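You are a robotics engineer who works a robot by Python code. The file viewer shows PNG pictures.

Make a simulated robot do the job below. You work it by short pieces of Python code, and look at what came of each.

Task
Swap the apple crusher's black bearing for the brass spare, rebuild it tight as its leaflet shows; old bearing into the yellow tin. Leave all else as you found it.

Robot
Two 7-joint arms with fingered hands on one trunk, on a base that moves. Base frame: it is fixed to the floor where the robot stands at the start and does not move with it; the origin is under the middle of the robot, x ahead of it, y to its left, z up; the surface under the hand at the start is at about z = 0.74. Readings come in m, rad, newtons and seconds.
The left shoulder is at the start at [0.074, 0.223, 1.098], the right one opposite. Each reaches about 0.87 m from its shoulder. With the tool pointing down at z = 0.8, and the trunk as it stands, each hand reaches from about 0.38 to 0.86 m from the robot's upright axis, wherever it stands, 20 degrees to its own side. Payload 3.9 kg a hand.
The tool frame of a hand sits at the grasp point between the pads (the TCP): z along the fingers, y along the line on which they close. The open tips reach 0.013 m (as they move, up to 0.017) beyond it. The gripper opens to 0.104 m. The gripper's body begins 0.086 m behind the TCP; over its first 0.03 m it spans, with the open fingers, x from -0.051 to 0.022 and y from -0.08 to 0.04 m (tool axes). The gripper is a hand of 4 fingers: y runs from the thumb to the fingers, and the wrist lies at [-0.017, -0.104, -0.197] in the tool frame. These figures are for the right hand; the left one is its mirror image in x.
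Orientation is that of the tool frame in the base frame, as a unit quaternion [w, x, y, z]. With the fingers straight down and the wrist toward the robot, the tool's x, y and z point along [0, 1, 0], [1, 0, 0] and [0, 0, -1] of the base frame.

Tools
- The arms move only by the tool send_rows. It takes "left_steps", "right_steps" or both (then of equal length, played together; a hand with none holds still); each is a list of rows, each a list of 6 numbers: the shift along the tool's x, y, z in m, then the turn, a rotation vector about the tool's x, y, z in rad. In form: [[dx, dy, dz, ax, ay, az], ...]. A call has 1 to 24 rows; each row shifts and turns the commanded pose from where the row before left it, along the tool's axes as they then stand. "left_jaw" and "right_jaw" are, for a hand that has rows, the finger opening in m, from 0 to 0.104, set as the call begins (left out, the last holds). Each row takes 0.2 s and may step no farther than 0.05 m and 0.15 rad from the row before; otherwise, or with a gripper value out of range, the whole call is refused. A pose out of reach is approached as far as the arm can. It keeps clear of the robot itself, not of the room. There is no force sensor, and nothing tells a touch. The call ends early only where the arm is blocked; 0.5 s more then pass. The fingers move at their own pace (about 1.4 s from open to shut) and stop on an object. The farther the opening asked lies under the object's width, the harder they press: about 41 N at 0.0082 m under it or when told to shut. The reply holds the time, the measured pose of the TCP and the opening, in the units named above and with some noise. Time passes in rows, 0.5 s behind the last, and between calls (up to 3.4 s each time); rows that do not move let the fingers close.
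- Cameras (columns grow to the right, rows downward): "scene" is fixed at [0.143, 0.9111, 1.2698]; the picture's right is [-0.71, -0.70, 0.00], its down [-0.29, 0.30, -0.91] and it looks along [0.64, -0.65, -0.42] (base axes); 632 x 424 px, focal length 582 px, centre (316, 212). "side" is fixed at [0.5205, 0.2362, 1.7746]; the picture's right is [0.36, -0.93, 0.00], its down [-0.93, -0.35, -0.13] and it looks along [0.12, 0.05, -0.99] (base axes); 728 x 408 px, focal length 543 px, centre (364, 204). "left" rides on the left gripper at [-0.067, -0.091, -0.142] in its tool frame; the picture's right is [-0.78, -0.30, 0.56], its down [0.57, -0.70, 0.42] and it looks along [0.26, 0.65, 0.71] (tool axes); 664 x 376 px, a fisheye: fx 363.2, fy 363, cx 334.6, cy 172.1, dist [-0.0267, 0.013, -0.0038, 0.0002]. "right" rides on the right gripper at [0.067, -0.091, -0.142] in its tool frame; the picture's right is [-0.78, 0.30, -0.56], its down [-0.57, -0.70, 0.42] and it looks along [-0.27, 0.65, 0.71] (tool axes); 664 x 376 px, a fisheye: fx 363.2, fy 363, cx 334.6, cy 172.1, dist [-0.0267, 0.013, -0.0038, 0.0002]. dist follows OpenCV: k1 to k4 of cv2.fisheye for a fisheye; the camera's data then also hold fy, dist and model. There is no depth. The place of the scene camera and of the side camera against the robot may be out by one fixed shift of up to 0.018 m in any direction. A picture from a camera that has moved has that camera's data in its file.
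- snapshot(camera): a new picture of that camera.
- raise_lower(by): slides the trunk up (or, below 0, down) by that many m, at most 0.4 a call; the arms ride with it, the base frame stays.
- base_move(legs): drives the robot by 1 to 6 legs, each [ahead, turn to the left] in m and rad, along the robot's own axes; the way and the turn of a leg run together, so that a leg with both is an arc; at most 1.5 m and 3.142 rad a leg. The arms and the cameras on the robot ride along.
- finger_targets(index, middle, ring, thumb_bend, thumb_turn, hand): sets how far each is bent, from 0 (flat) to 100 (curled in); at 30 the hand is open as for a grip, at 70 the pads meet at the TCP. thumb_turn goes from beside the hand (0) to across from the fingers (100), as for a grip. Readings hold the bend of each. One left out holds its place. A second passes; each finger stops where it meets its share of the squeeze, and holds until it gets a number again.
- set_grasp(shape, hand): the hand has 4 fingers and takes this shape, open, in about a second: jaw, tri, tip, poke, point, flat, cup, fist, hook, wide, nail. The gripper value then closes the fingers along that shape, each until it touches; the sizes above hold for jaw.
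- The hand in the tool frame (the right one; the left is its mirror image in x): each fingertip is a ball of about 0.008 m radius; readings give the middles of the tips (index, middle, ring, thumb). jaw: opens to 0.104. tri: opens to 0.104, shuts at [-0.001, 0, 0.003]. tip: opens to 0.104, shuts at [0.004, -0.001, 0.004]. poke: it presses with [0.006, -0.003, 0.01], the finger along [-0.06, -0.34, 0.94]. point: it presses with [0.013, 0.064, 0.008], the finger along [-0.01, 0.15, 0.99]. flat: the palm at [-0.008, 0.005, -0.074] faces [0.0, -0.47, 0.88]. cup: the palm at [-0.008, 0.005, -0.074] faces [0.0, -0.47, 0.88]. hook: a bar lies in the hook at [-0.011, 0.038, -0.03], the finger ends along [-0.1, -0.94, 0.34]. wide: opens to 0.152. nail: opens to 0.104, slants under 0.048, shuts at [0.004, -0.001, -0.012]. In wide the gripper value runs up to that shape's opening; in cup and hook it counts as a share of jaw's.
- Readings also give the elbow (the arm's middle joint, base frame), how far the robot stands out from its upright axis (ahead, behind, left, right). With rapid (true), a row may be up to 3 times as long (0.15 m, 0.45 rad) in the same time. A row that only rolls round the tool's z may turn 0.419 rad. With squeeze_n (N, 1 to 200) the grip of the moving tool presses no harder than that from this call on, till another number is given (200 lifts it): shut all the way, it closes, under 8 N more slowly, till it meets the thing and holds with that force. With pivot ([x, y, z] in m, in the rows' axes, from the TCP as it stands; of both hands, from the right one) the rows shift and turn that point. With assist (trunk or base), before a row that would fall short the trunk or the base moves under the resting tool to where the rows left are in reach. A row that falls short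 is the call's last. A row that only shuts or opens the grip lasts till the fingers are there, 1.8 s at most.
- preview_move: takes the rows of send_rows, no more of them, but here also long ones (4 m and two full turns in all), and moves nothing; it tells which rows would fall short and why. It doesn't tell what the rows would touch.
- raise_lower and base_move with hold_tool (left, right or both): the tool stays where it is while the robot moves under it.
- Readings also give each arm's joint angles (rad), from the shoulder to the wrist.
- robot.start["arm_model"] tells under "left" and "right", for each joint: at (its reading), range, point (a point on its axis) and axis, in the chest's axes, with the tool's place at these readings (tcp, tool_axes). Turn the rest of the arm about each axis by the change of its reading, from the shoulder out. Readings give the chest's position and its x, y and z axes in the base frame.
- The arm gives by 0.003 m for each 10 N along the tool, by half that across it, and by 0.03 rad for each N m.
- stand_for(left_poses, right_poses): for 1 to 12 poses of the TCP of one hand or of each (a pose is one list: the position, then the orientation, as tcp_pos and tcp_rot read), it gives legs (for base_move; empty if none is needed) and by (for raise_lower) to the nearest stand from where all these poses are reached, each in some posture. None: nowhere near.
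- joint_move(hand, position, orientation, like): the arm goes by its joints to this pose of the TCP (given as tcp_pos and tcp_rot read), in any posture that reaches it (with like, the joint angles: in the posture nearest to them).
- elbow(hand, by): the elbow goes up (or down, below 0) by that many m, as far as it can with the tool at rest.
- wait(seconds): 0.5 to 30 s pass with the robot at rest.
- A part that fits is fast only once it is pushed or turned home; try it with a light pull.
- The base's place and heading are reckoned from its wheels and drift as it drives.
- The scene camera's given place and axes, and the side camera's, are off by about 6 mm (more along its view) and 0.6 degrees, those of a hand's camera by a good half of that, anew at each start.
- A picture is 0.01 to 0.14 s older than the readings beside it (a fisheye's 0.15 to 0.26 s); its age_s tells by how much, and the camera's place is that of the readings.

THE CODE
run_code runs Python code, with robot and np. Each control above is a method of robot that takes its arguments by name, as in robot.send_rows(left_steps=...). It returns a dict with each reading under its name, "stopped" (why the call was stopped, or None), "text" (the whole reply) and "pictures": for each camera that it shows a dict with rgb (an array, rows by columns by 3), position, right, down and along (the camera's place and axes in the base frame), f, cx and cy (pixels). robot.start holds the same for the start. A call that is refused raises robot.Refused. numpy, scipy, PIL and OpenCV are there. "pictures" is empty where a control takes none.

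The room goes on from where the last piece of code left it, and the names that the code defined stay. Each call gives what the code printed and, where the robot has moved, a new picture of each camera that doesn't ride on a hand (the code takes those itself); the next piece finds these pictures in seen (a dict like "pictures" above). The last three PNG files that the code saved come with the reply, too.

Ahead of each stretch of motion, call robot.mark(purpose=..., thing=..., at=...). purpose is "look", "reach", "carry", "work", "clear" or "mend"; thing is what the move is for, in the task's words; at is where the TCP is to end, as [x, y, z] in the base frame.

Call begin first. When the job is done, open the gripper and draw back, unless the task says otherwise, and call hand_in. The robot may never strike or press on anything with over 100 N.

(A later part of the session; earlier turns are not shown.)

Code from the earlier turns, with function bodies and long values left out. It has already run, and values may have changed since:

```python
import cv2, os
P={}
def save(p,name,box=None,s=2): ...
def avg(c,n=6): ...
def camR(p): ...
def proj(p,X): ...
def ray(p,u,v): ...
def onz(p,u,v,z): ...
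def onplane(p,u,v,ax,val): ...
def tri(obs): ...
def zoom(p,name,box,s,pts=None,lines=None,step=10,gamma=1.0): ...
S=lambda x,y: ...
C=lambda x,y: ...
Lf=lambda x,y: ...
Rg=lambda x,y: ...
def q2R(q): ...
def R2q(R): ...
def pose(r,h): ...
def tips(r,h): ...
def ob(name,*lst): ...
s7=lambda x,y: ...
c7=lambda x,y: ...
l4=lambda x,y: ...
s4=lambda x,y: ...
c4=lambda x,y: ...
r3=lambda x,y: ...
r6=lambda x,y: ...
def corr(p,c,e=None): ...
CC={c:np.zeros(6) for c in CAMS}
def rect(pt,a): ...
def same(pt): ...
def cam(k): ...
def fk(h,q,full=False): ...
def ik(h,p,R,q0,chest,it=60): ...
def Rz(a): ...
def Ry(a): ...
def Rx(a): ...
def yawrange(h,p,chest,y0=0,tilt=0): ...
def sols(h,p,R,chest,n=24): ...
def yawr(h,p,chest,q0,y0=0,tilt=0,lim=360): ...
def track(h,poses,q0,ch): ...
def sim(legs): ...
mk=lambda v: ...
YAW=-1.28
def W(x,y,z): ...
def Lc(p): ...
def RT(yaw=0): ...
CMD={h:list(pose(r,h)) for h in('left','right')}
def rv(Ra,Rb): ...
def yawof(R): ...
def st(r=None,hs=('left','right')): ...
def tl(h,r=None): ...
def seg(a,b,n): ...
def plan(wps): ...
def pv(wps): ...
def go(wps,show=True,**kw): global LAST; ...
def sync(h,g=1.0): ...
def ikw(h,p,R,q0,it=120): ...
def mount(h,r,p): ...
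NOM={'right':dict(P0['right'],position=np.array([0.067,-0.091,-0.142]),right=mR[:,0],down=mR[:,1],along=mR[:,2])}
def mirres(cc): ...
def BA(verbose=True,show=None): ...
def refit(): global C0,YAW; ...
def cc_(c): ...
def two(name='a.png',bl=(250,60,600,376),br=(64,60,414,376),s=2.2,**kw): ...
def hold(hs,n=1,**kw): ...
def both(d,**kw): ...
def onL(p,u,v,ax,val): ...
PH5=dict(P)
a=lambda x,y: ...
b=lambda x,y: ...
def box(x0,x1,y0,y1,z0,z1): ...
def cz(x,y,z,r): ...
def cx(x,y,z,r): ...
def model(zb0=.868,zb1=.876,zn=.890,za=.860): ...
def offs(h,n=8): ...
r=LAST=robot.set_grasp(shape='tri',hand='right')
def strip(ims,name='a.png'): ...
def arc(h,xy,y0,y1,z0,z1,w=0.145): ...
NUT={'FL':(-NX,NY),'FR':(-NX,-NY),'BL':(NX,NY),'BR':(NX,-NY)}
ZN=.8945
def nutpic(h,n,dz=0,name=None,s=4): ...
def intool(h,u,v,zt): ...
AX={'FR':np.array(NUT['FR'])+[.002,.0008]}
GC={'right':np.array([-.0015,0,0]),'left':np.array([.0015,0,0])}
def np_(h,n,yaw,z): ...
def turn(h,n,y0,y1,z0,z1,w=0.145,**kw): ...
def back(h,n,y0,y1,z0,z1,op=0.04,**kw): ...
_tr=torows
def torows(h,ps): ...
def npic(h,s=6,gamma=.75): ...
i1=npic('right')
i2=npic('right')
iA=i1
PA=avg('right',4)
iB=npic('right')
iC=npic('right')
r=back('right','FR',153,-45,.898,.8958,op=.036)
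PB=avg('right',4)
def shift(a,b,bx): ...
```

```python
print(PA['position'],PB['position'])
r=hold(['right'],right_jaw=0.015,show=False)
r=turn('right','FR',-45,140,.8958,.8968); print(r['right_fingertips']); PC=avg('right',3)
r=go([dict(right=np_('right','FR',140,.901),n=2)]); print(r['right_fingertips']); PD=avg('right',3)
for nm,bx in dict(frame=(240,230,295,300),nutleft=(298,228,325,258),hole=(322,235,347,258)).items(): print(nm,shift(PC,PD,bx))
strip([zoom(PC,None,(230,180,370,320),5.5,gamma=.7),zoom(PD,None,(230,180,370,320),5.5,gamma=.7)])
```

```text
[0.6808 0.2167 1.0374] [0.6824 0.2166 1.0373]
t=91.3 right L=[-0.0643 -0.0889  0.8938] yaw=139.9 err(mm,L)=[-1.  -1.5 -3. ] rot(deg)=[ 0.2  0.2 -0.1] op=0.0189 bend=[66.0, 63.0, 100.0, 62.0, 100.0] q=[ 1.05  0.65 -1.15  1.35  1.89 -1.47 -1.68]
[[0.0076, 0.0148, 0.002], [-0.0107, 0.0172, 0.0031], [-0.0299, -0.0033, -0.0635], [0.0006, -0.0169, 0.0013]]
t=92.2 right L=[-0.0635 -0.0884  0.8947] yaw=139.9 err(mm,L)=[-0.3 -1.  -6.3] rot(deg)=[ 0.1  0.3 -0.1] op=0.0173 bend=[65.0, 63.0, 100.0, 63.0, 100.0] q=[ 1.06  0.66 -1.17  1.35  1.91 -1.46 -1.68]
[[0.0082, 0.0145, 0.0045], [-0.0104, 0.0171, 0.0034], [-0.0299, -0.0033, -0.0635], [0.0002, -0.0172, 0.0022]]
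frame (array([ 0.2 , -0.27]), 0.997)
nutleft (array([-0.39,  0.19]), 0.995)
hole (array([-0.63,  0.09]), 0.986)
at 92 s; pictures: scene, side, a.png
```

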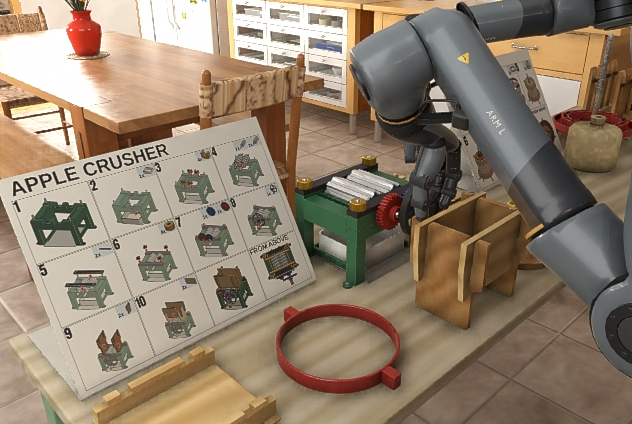

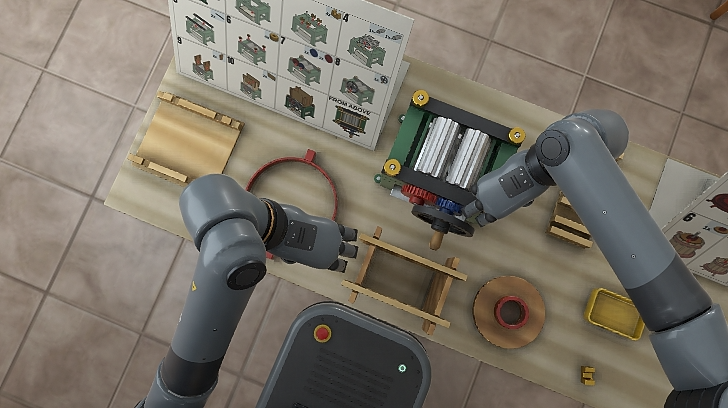

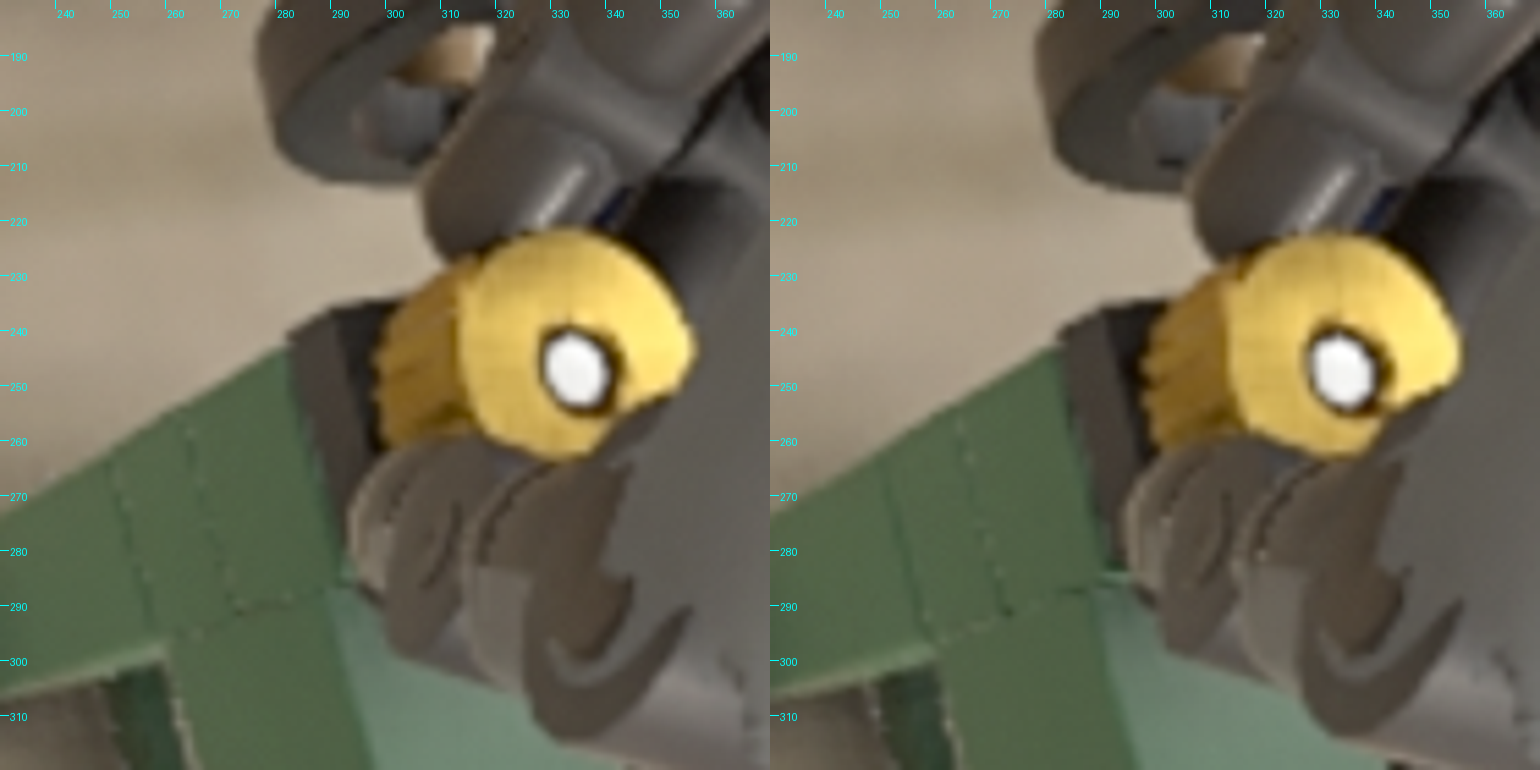

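```python
print(PC['position'],PD['position'])
TH={'right':np.array([0.0003,-0.0285,0]),'left':np.array([-0.0003,-0.0285,0])}
def orbit(h,n,yaw,a0,turns,z0,z1,rad=.0185,per=16,op=None,out=True):
    R=RT(yaw); f=lambda a,rr,z:(W(AX[n][0]+rr*np.cos(np.radians(a)),AX[n][1]+rr*np.sin(np.radians(a)),z)-R@TH[h],R)
    k=int(round(abs(turns)*per)); w=[dict({h:f(a0,rad+.002,z0)})]
    w+=[dict({h:f(a0+360*turns*i/k,rad,z0+(z1-z0)*i/k)}) for i in range(1,k+1)]
    return w
r=back('right','FR',140,-45,.897,.8975,op=.04); PA=avg('right',3)
w=orbit('right','FR',-45,135,2,.8975,.8995)+[dict(right=np_('right','FR',-45,.8975),n=1)]
r=go(w); PB=avg('right',3); print(PA['position'],PB['position'])
for nm,bx in dict(frame=(225,195,295,245),nutleft=(296,228,325,275),hole=(322,235,347,258)).items():
    try: print(nm,shift(PA,PB,bx))
    except Exception as e: print(nm,'fail')
strip([zoom(PA,None,(230,180,370,320),5.5,gamma=.7),zoom(PB,None,(230,180,370,320),5.5,gamma=.7)])
```

```text
[ 0.7181 -0.0093  1.0373] [ 0.7187 -0.0102  1.0365]
t=96.4 right L=[-0.0611 -0.0854  0.8943] yaw=-45.0 err(mm,L)=[ 0.2 -0.3 -3.2] rot(deg)=[0.1 0.  0. ] op=0.0399 bend=[55.0, 54.0, 95.0, 55.0, 100.0] q=[ 0.5   0.37 -0.99  1.76 -0.01 -1.86  1.78]
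t=104.1 right L=[-0.061  -0.0834  0.8937] yaw=-44.8 err(mm,L)=[ 0.2  1.7 -3.8] rot(deg)=[0.1 0.  0.2] op=0.0396 bend=[55.0, 54.0, 95.0, 55.0, 100.0] q=[ 0.5   0.36 -0.99  1.75 -0.02 -1.86  1.78]
[0.6807 0.2171 1.038 ] [0.6812 0.2179 1.0382]
frame (array([-3.76,  2.05]), 0.993)
nutleft (array([-2.86,  2.78]), 0.958)
hole (array([-2.62,  2.31]), 0.822)
at 104 s; pictures: scene, side, a.png
```

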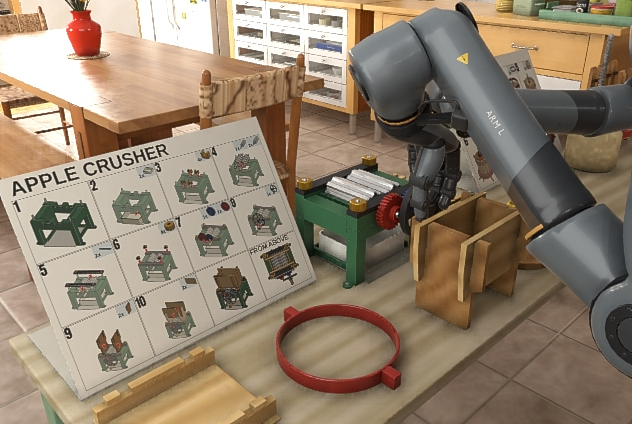

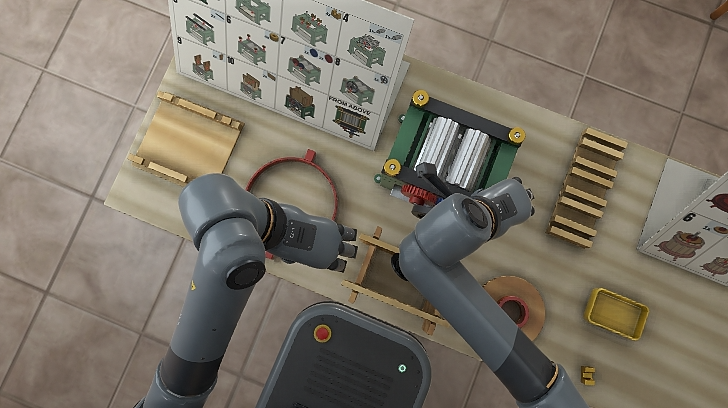

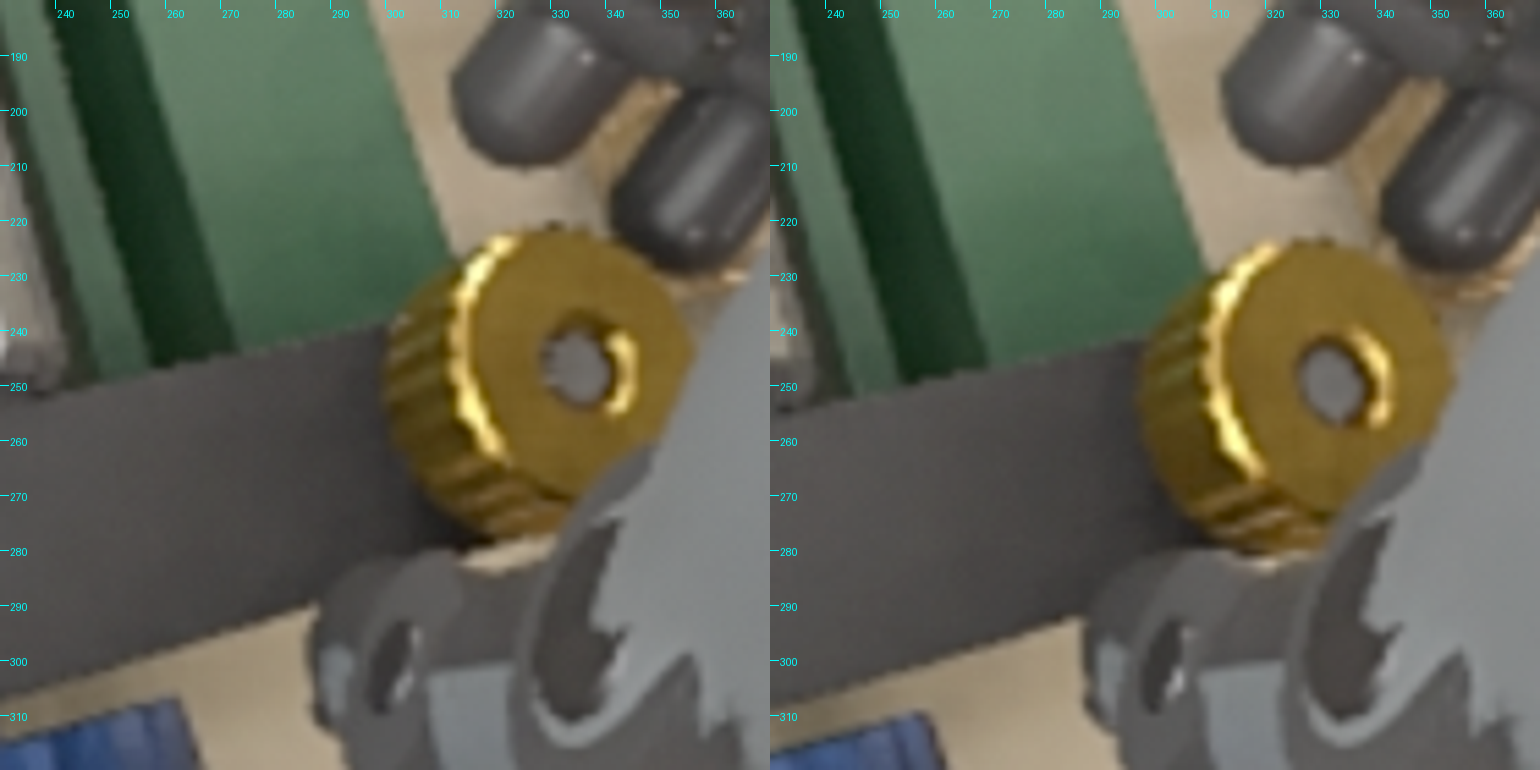

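```python
MP={'right':np.array([0.067,-0.0912,-0.1425]),'left':np.array([-0.067,-0.0912,-0.1425])}
def est(h):
    p=robot.snapshot(camera=h)['pictures'][h]; R=camR(p)@camR(NOM[h]).T
    return (p['position']-R@MP[h]+pose(LAST,h)[0])/2
def syncp(h,g=0.6,show=True):
    e=est(h)-CMD[h][0]; CMD[h][0]=CMD[h][0]+g*e
    if show: print('sync',h,(e@Rz(YAW)*1000).round(1))
syncp('right',1.0)
PA=PB
r=go(orbit('right','FR',-45,135,1,.898,.899,rad=.015)); print(r['right_fingertips'],r['right_bend']); PC=avg('right',2)
r=go([dict(right=np_('right','FR',-45,.8975),n=1)]); PB=avg('right',3); syncp('right',0.3)
for nm,bx in dict(frame=(225,195,295,245),nutleft=(296,228,325,275),hole=(322,235,347,258)).items():
    try: print(nm,shift(PA,PB,bx))
    except Exception as e: print(nm,'fail')
strip([zoom(q,None,(250,190,370,320),4.3,gamma=.7) for q in(PA,PC,PB)])
```

```text
sync right [-0.8  1.  -2.7]
t=108.0 right L=[-0.052  -0.0934  0.9007] yaw=-44.8 err(mm,L)=[0.9 2.5 1.7] rot(deg)=[ 0.3 -0.   0.2] op=0.0427 bend=[55.0, 54.0, 95.0, 52.0, 100.0] q=[ 0.51  0.39 -0.97  1.76  0.01 -1.85  1.77]
[[0.0091, 0.0283, 0.0041], [-0.0111, 0.0283, 0.0039], [-0.0294, -0.007, -0.054], [0.0004, -0.0329, 0.0032]] [55.0, 54.0, 95.0, 52.0, 100.0]
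t=108.7 right L=[-0.0594 -0.0856  0.8977] yaw=-45.1 err(mm,L)=[ 1.9 -0.4  0.2] rot(deg)=[ 0.  -0.1 -0.1] op=0.0372 bend=[55.0, 54.0, 95.0, 57.0, 100.0] q=[ 0.51  0.37 -0.99  1.76 -0.01 -1.87  1.78]
sync right [ 0.9 -0.5  0.8]
frame (array([-3.63,  5.59]), 0.994)
nutleft (array([-4.04,  4.88]), 0.969)
hole fail
at 109 s; pictures: scene, side, a.png
```

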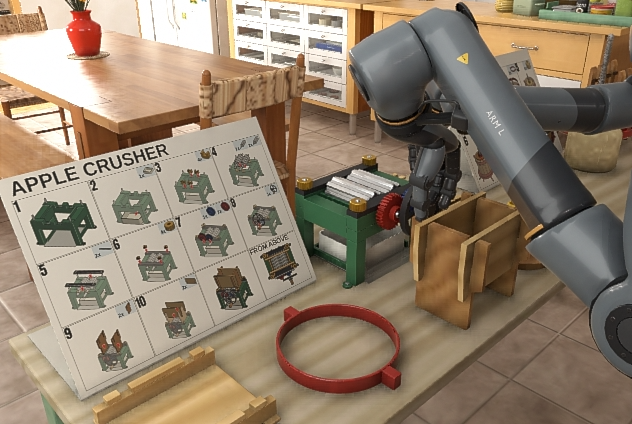

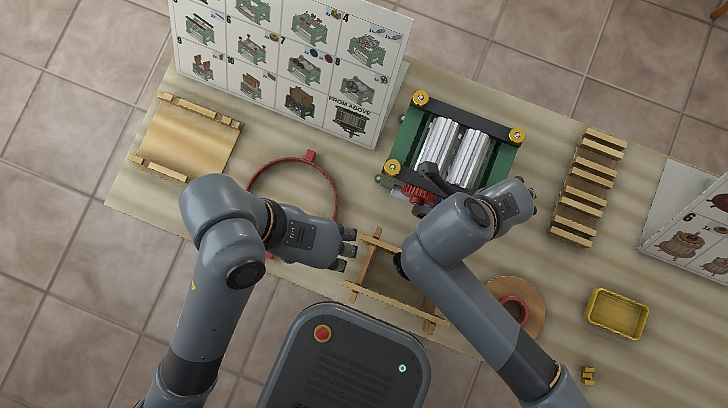

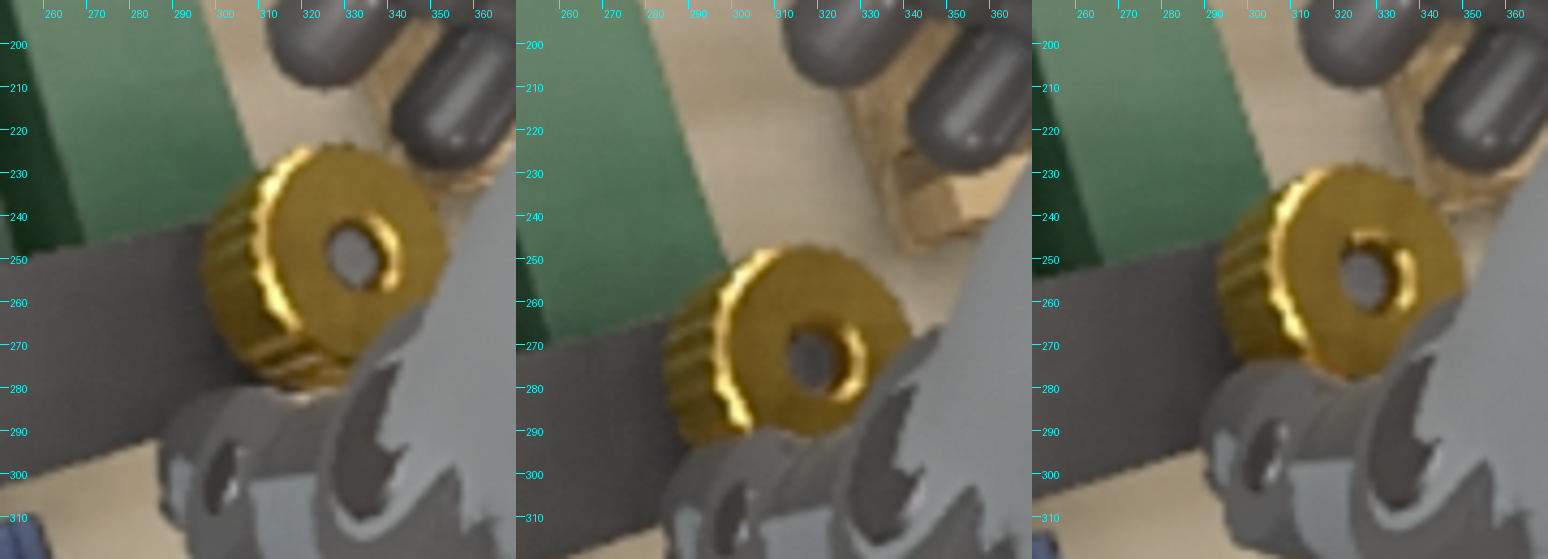

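```python
PA=PB
r=hold(['right'],right_jaw=0.016,show=False)
r=turn('right','FR',-45,140,.8975,.8985); print(r['right_fingertips']); PC=avg('right',3)
r=go([dict(right=np_('right','FR',140,.9025),n=2)]); print(r['right_fingertips']); PD=avg('right',3)
for nm,bx in dict(frame=(240,230,295,300),nutleft=(298,228,325,258),hole=(322,235,347,258)).items():
    try: print(nm,shift(PC,PD,bx))
    except Exception as e: print(nm,'fail')
strip([zoom(PC,None,(250,190,370,310),6.4,gamma=.7),zoom(PD,None,(250,190,370,310),6.4,gamma=.7)])
```

```text
t=115.0 right L=[-0.0624 -0.0904  0.8977] yaw=139.5 err(mm,L)=[ 0.9 -3.1 -0.8] rot(deg)=[-0.2  0.5 -0.5] op=0.0206 bend=[65.0, 64.0, 100.0, 62.0, 100.0] q=[ 1.05  0.66 -1.14  1.36  1.89 -1.48 -1.66]
[[0.0081, 0.0158, 0.0024], [-0.0112, 0.0182, 0.0022], [-0.0294, -0.0042, -0.0633], [0.0007, -0.0163, 0.0017]]
t=115.8 right L=[-0.064  -0.0905  0.9021] yaw=139.5 err(mm,L)=[-0.7 -3.1 -0.4] rot(deg)=[-0.3  0.5 -0.5] op=0.0207 bend=[65.0, 63.0, 100.0, 62.0, 100.0] q=[ 1.05  0.66 -1.14  1.36  1.89 -1.48 -1.66]
[[0.0081, 0.0158, 0.0024], [-0.0112, 0.0182, 0.0022], [-0.0294, -0.0042, -0.0633], [0.0007, -0.0163, 0.0017]]
frame (array([-0.6 , -0.96]), 0.996)
nutleft (array([-0.07, -0.48]), 0.98)
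hole (array([-0.84,  0.01]), 0.952)
at 116 s; pictures: scene, side, a.png
```

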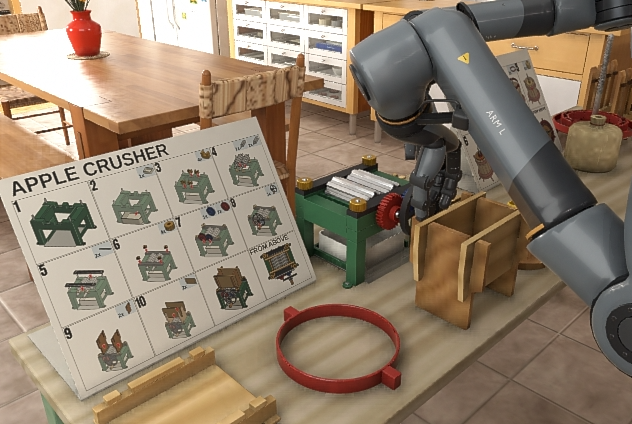

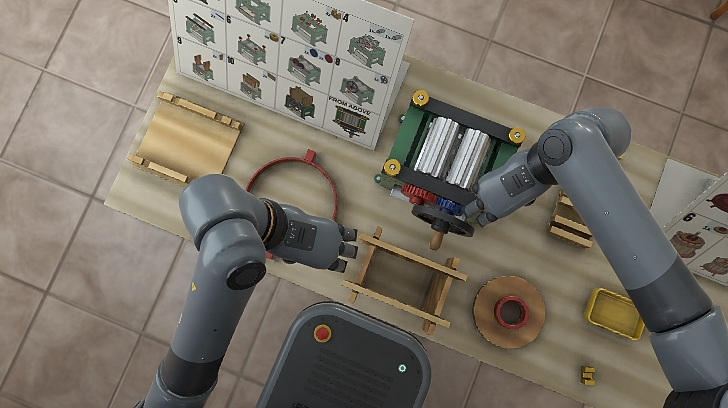

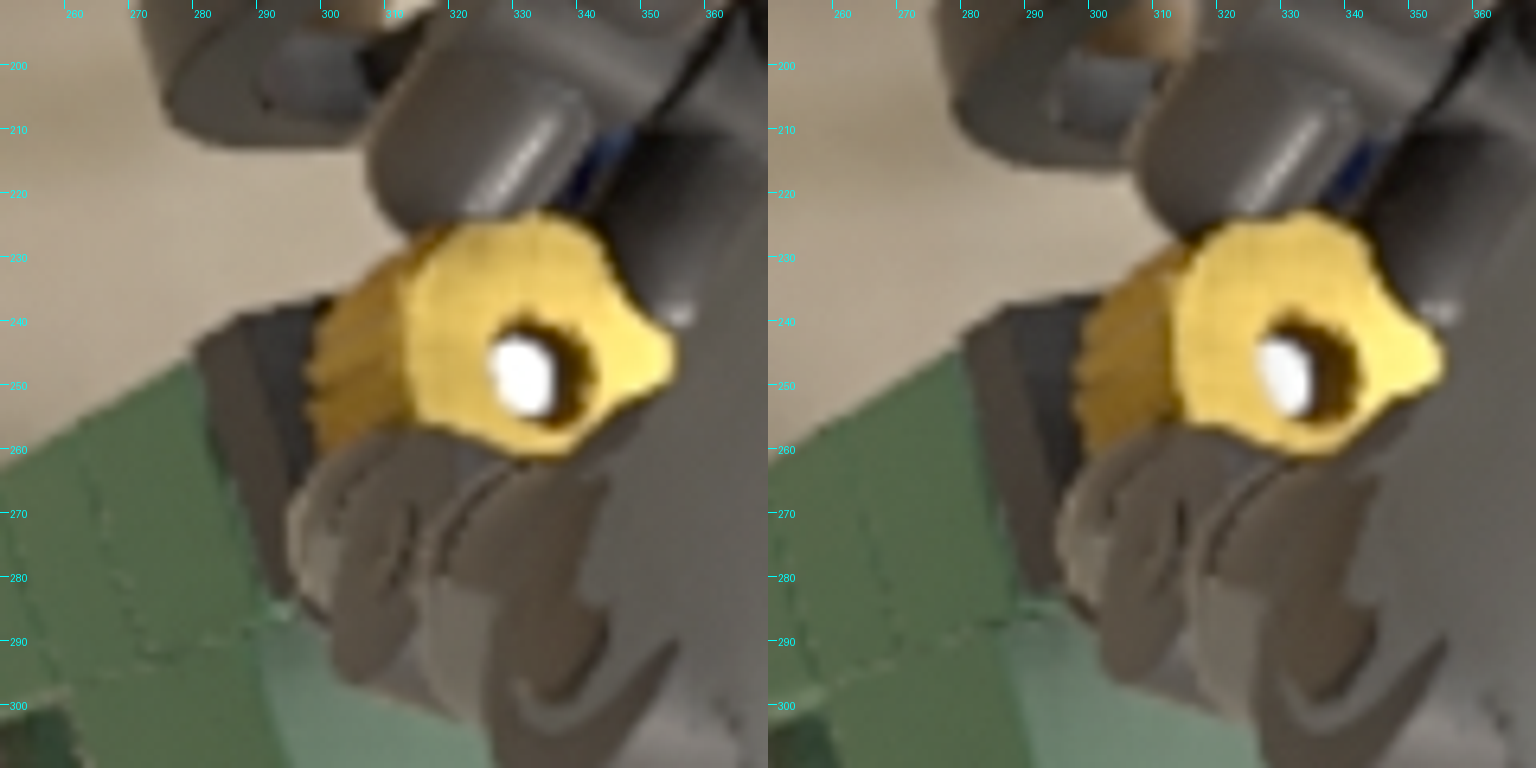

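```python
print(PC['position'],PD['position'])
P['scene']=avg('scene',4); P['side']=avg('side',4)
for nm,bx in dict(nBR=(358,150,380,172),nBL=(294,174,316,196),nFL=(346,195,370,220),legFL=(340,262,370,292),red=(374,190,402,232)).items(): print(nm,shift(PH5['scene'],P['scene'],bx))
for nm,bx in dict(nBL=(408,86,434,110),nBR=(505,123,530,148),nFL=(380,155,404,180),foot=(372,170,390,188),wheel=(408,205,450,235),handle=(422,228,444,252)).items(): print(nm,shift(PH5['side'],P['side'],bx))
strip([zoom(q,None,(365,80,545,260),4.2) for q in(PH5['side'],P['side'])],'a.png')
strip([zoom(q,None,(285,140,445,300),4.8) for q in(PH5['scene'],P['scene'])],'b.png')
strip([zoom(q,None,(0,0,450,376),1.7,step=50) for q in(PC,PD)],'c.png')
```

```text
[ 0.719  -0.0097  1.0411] [ 0.7178 -0.0106  1.0432]
nBR (array([ 0.09, -0.29]), 0.997)
nBL (array([0.01, 0.01]), 1.0)
nFL (array([-0.08,  0.02]), 0.999)
legFL (array([ 0.03, -0.02]), 0.999)
red (array([-0.16,  0.19]), 0.949)
nBL (array([-0.02,  0.02]), 0.999)
nBR (array([-0.05,  0.06]), 0.998)
nFL (array([0.01, 0.09]), 0.989)
foot (array([-0.14, -0.03]), 0.993)
wheel (array([-0.58, -0.36]), 0.986)
handle (array([2.64, 1.  ]), 0.965)
at 116 s; pictures: a.png, b.png, c.png
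```

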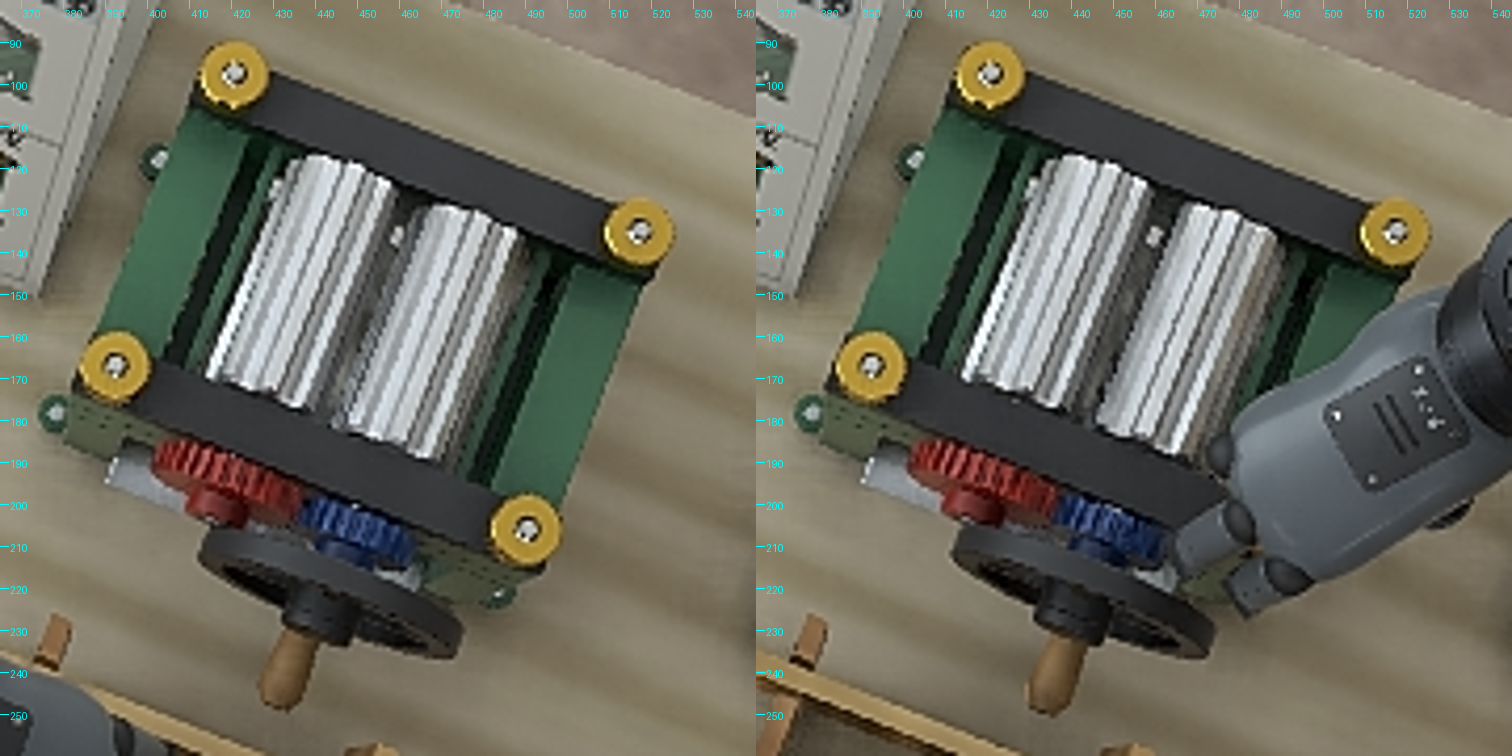

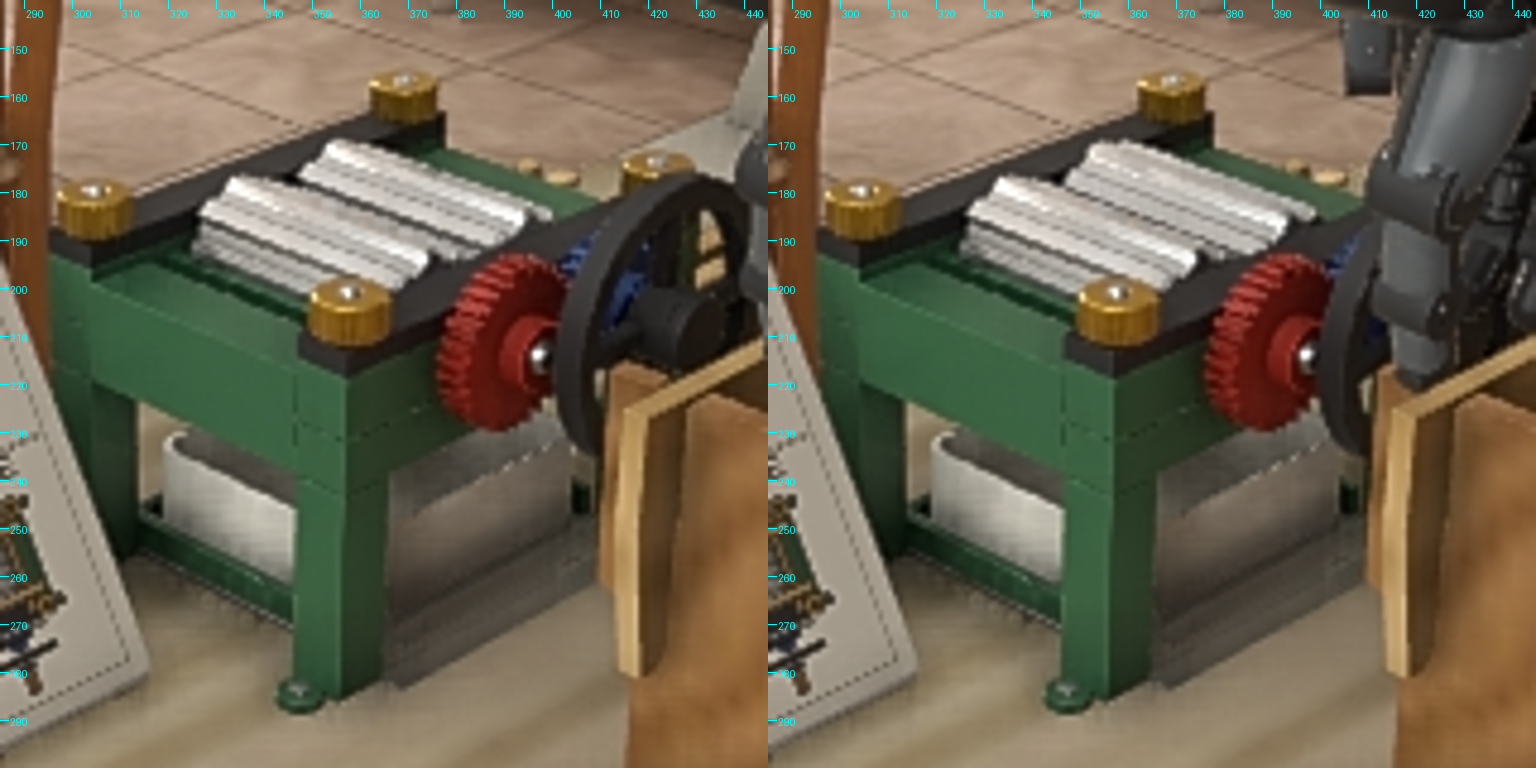

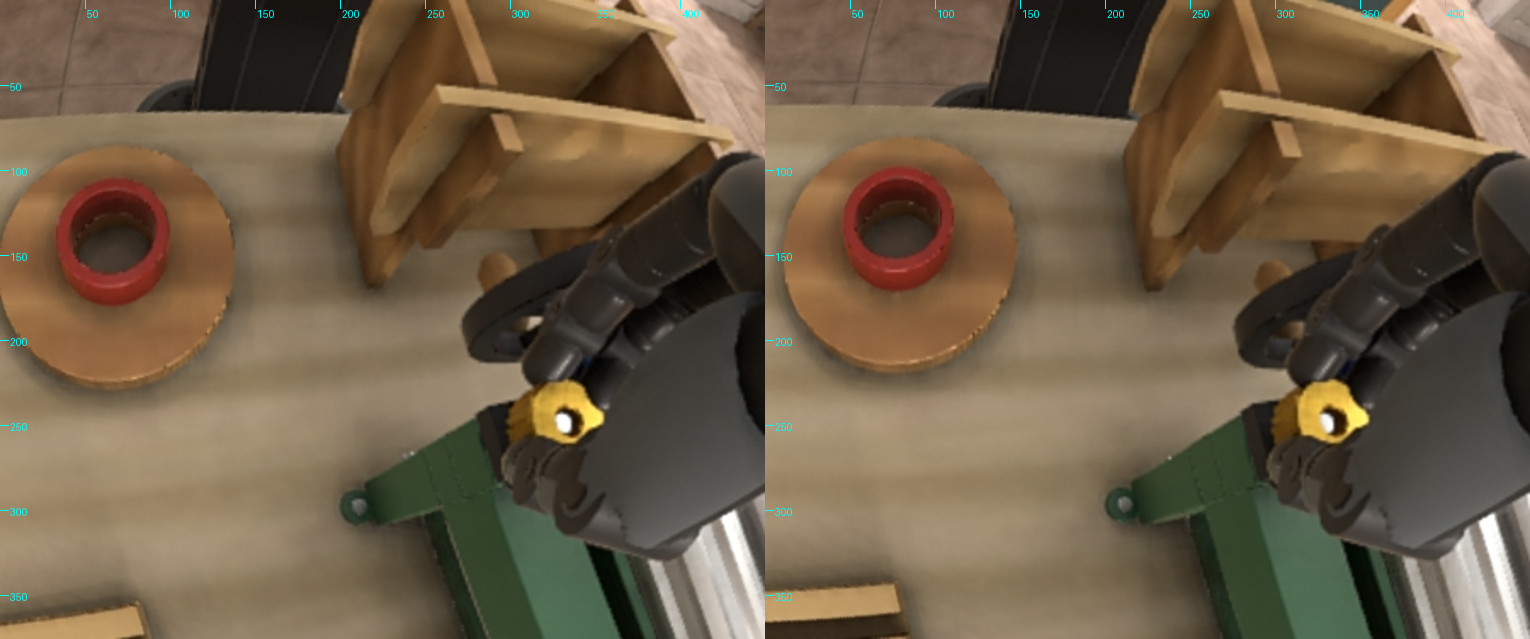

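```python
PE=avg('right',2); print(PE['position'],PE['age_s'],shift(PD,PE,(240,230,295,300)))
robot.mark(purpose='carry',thing='front right nut',at=[float(v) for v in W(-.06,-.16,.757)])
r=go([dict(right=np_('right','FR',140,.9065),n=2),dict(right=np_('right','FR',140,.9065),n=1)]); print(r['right_fingertips']); PF=avg('right',3); print(PF['position'])
strip([zoom(q,None,(250,190,370,310),4.3,gamma=.7) for q in(PD,PE,PF)])
```

```text
[ 0.7178 -0.0106  1.0432] 0.224 (array([-0.01,  0.01]), 1.0)
t=116.7 right L=[-0.0636 -0.0896  0.9037] yaw=139.5 err(mm,L)=[-0.3 -2.2 -2.8] rot(deg)=[-0.3  0.5 -0.5] op=0.0207 bend=[65.0, 63.0, 100.0, 62.0, 100.0] q=[ 1.05  0.67 -1.14  1.37  1.89 -1.49 -1.65]
[[0.0081, 0.0158, 0.0024], [-0.0109, 0.0185, 0.003], [-0.0294, -0.0042, -0.0633], [0.0007, -0.0163, 0.0017]]
[ 0.7185 -0.0102  1.0488]
at 117 s; pictures: scene, side, a.png
```

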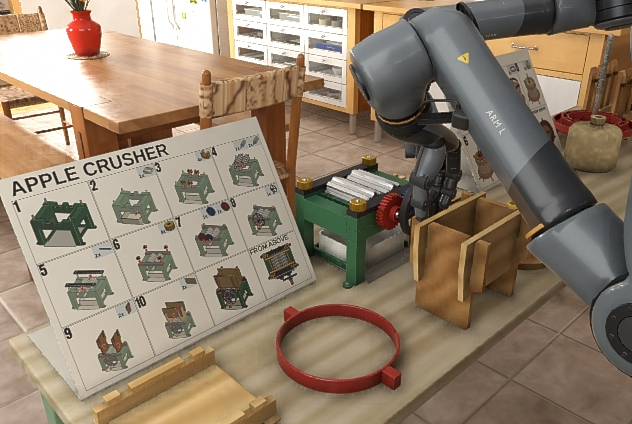

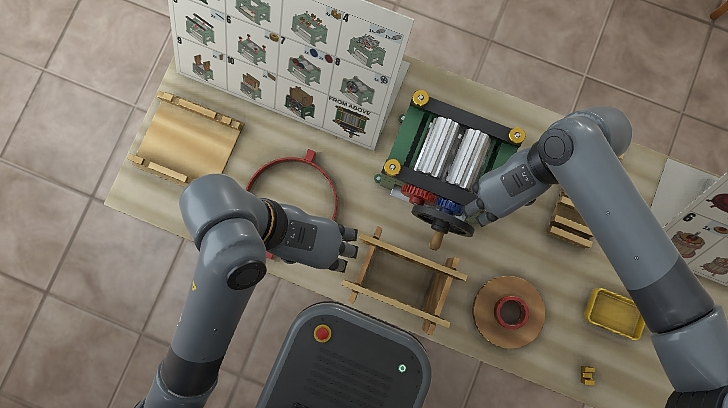

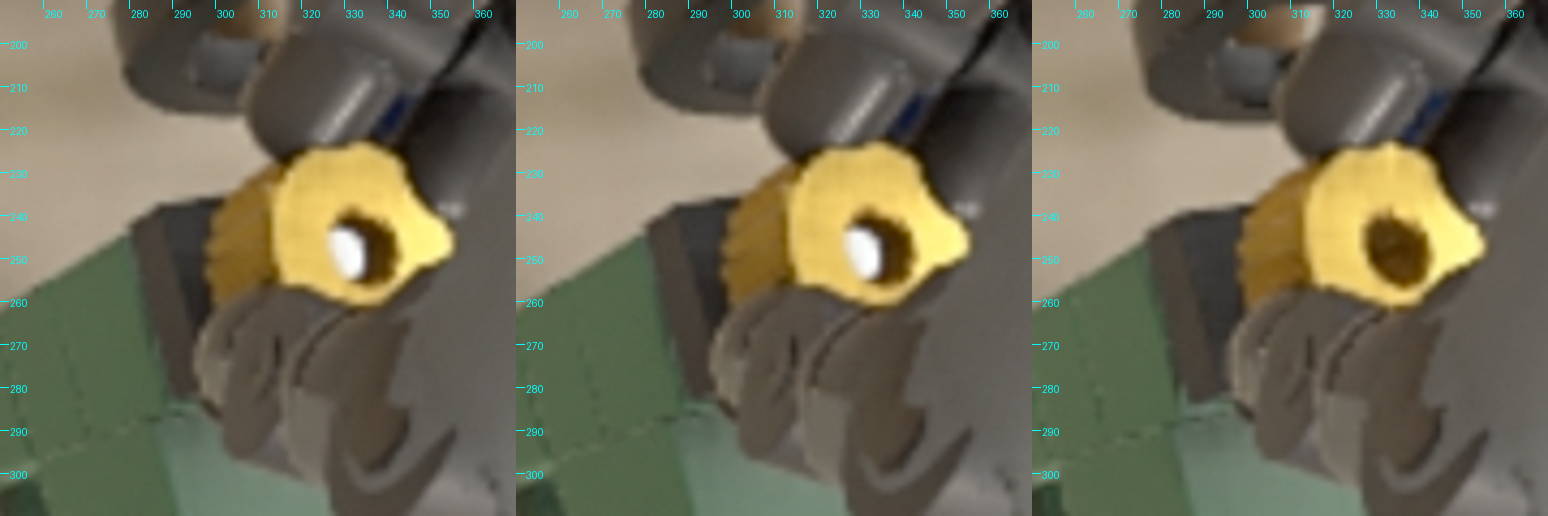

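```python
t_=intool('right',334,247.5,-.001); print(t_, Lc(np.array([0,0,0])+W(-.0633,-.0902,.9)+RT(139.5)@t_))
PARK={'FR':(-.095,-.205),'BR':(-.095,-.275),'FL':(-.10,.20),'BL':(-.10,.27)}
def pp(h,xy,yaw,z):
    R=RT(yaw); return (W(*xy,z)-R@GC[h],R)
def still(h,n=2): return dict({h:(None,None)},n=n)
_plan=plan
def plan(wps):
    cur={h:CMD[h][0] for h in CMD}; out=[]
    for w in wps:
        w=dict(w)
        for h in CMD:
            if h in w:
                if w[h][0] is None: w[h]=(cur[h],w[h][1])
                cur[h]=w[h][0]
        out.append(w)
    return _plan(out)
r=go([dict(right=np_('right','FR',140,.925),v=.006),dict(right=pp('right',(-.085,-.18),100,.925),v=.03),dict(right=pp('right',PARK['FR'],90,.88),v=.03),dict(right=pp('right',PARK['FR'],90,.775),v=.035),dict(right=pp('right',PARK['FR'],90,.7555),v=.007),still('right',1)])
print(r['right_fingertips'],(est('right')-CMD['right'][0])*1000)
P['right']=avg('right',3); zoom(P['right'],'a.png',(200,130,420,340),4.5,gamma=.8,step=20)
P['scene']=avg('scene',3); zoom(P['scene'],'b.png',(400,140,560,290),6)
```

```text
[-0.0037  0.0012 -0.001 ] [-0.0618 -0.0866  0.901 ]
t=120.9 right L=[-0.0967 -0.2048  0.7542] yaw=89.6 err(mm,L)=[-0.2  0.2 -1.3] rot(deg)=[ 0.   0.  -0.4] op=0.0198 bend=[64.0, 63.0, 100.0, 63.0, 100.0] q=[ 0.66  0.96 -1.17  1.51  1.82 -0.8  -1.29]
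[[0.0081, 0.0158, 0.0024], [-0.0109, 0.0185, 0.003], [-0.0294, -0.0042, -0.0633], [0.0015, -0.0161, 0.0025]] [-0.8039  0.4716 -0.6169]
at 121 s; pictures: scene, side, a.png, b.png
```

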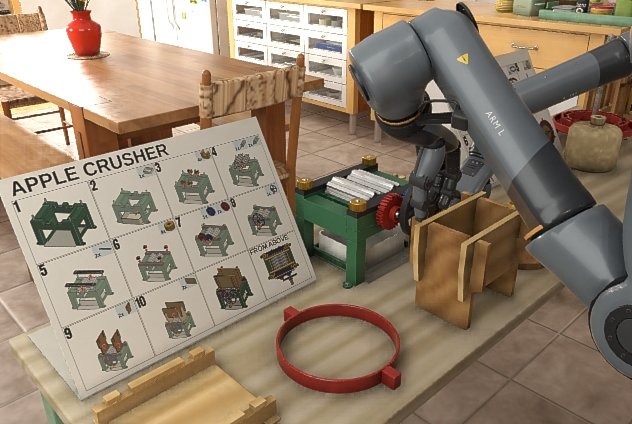

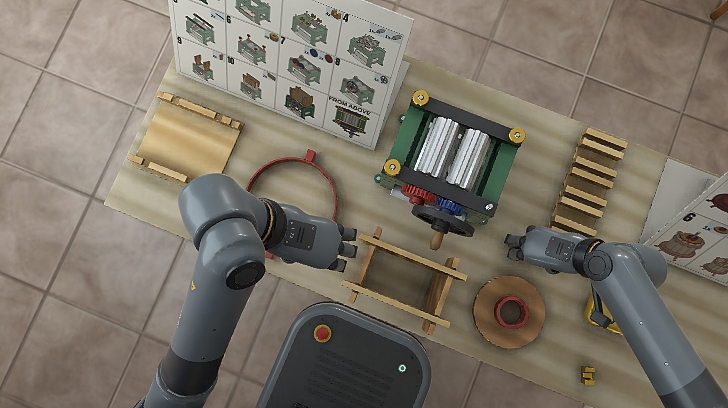

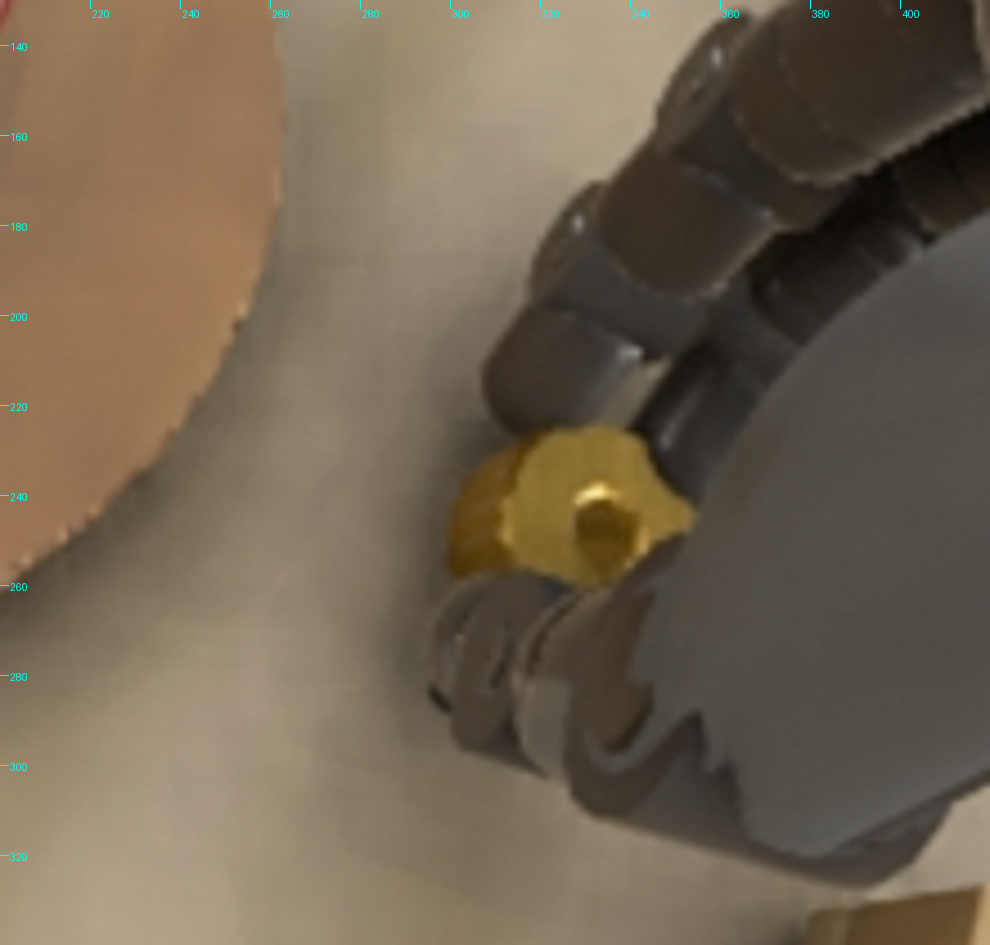

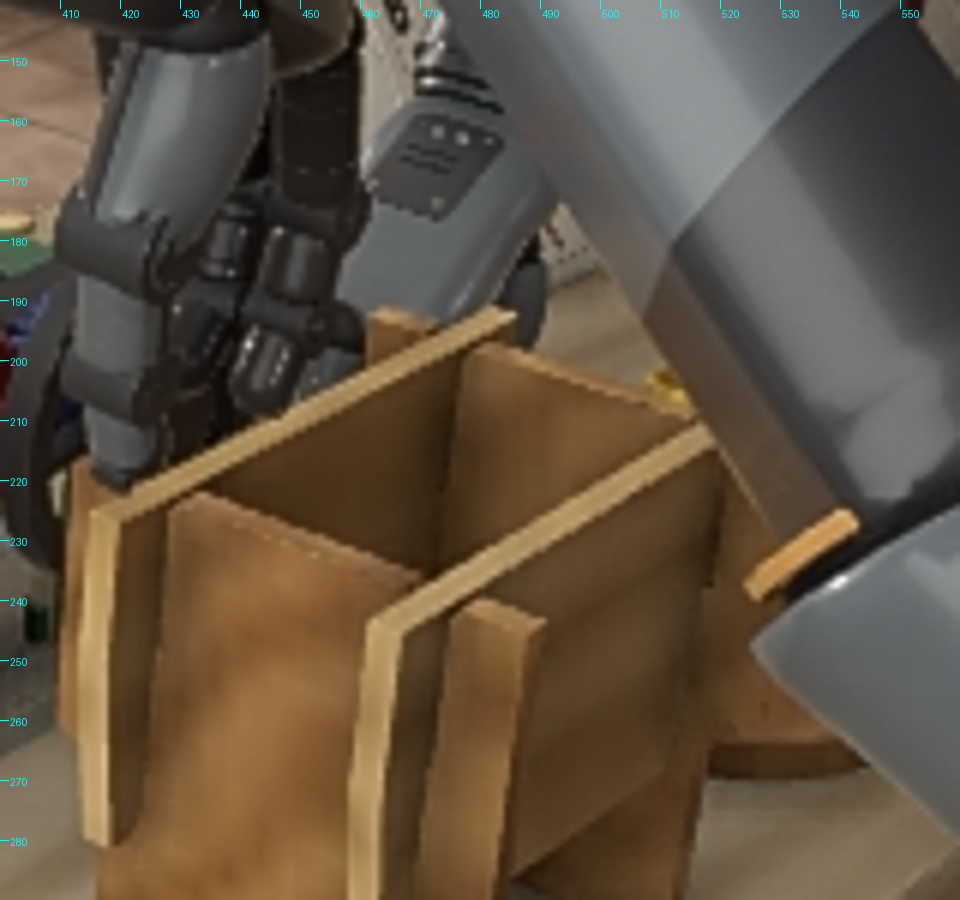

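```python
r=go([dict(right=pp('right',PARK['FR'],90,.754),n=1)],show=False)
robot.mark(purpose='reach',thing='back right nut',at=[float(v) for v in W(*NUT['BR'],.895)])
r=go([still('right',3),dict(right=pp('right',PARK['FR'],90,.80),v=.025)],right_jaw=0.038); syncp('right',.5)
PK={'FR':avg('right',2)}
AX['BR']=np.array(NUT['BR'])+[.002,0]
w=[dict(right=pp('right',(-.08,-.2),60,.92),v=.045),dict(right=np_('right','BR',-80,.925)),dict(right=np_('right','BR',-80,.905),v=.012),still('right',2)]
r=go(w); syncp('right',.5)
P['right']=avg('right',3)
def nutlook(h,n,s=6,dz=0):
    P[h]=avg(h,3); bx=(270,190,380,310) if h=='right' else (289,190,399,310)
    # model drawn from the commanded pose
    c=corr(NOM[h],CC[h]); p,R=CMD[h]; q=dict(c,rgb=P[h]['rgb'],position=p+R@c['position'],right=R@c['right'],down=R@c['down'],along=R@c['along'])
    return zoom(q,None,bx,s,lines=[cz(*AX[n],ZN+dz,.0135),cz(*AX[n],ZN+dz,.0045)],gamma=.75),q
im,Q=nutlook('right','BR',8); strip([zoom(PK['FR'],None,(220,200,330,320),5,step=20),im])
```

```text
t=123.9 right L=[-0.0956 -0.2041  0.7998] yaw=89.7 err(mm,L)=[ 0.9  0.9 -0.2] rot(deg)=[-0.1  0.  -0.3] op=0.038 bend=[55.0, 55.0, 95.0, 55.0, 100.0] q=[ 0.68  1.06 -1.14  1.66  1.81 -0.82 -1.19]
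sync right [-0.3  0.7  0.4]
t=129.8 right L=[ 0.0688 -0.0866  0.9046] yaw=-80.3 err(mm,L)=[ 0.9 -0.5 -0.4] rot(deg)=[-0.2  0.1 -0.3] op=0.038 bend=[55.0, 55.0, 95.0, 55.0, 100.0] q=[ 1.01  0.06 -0.94  0.83  0.34 -1.84  2.18]
sync right [-0.2 -0.7 -0.2]
at 130 s; pictures: scene, side, a.png
```

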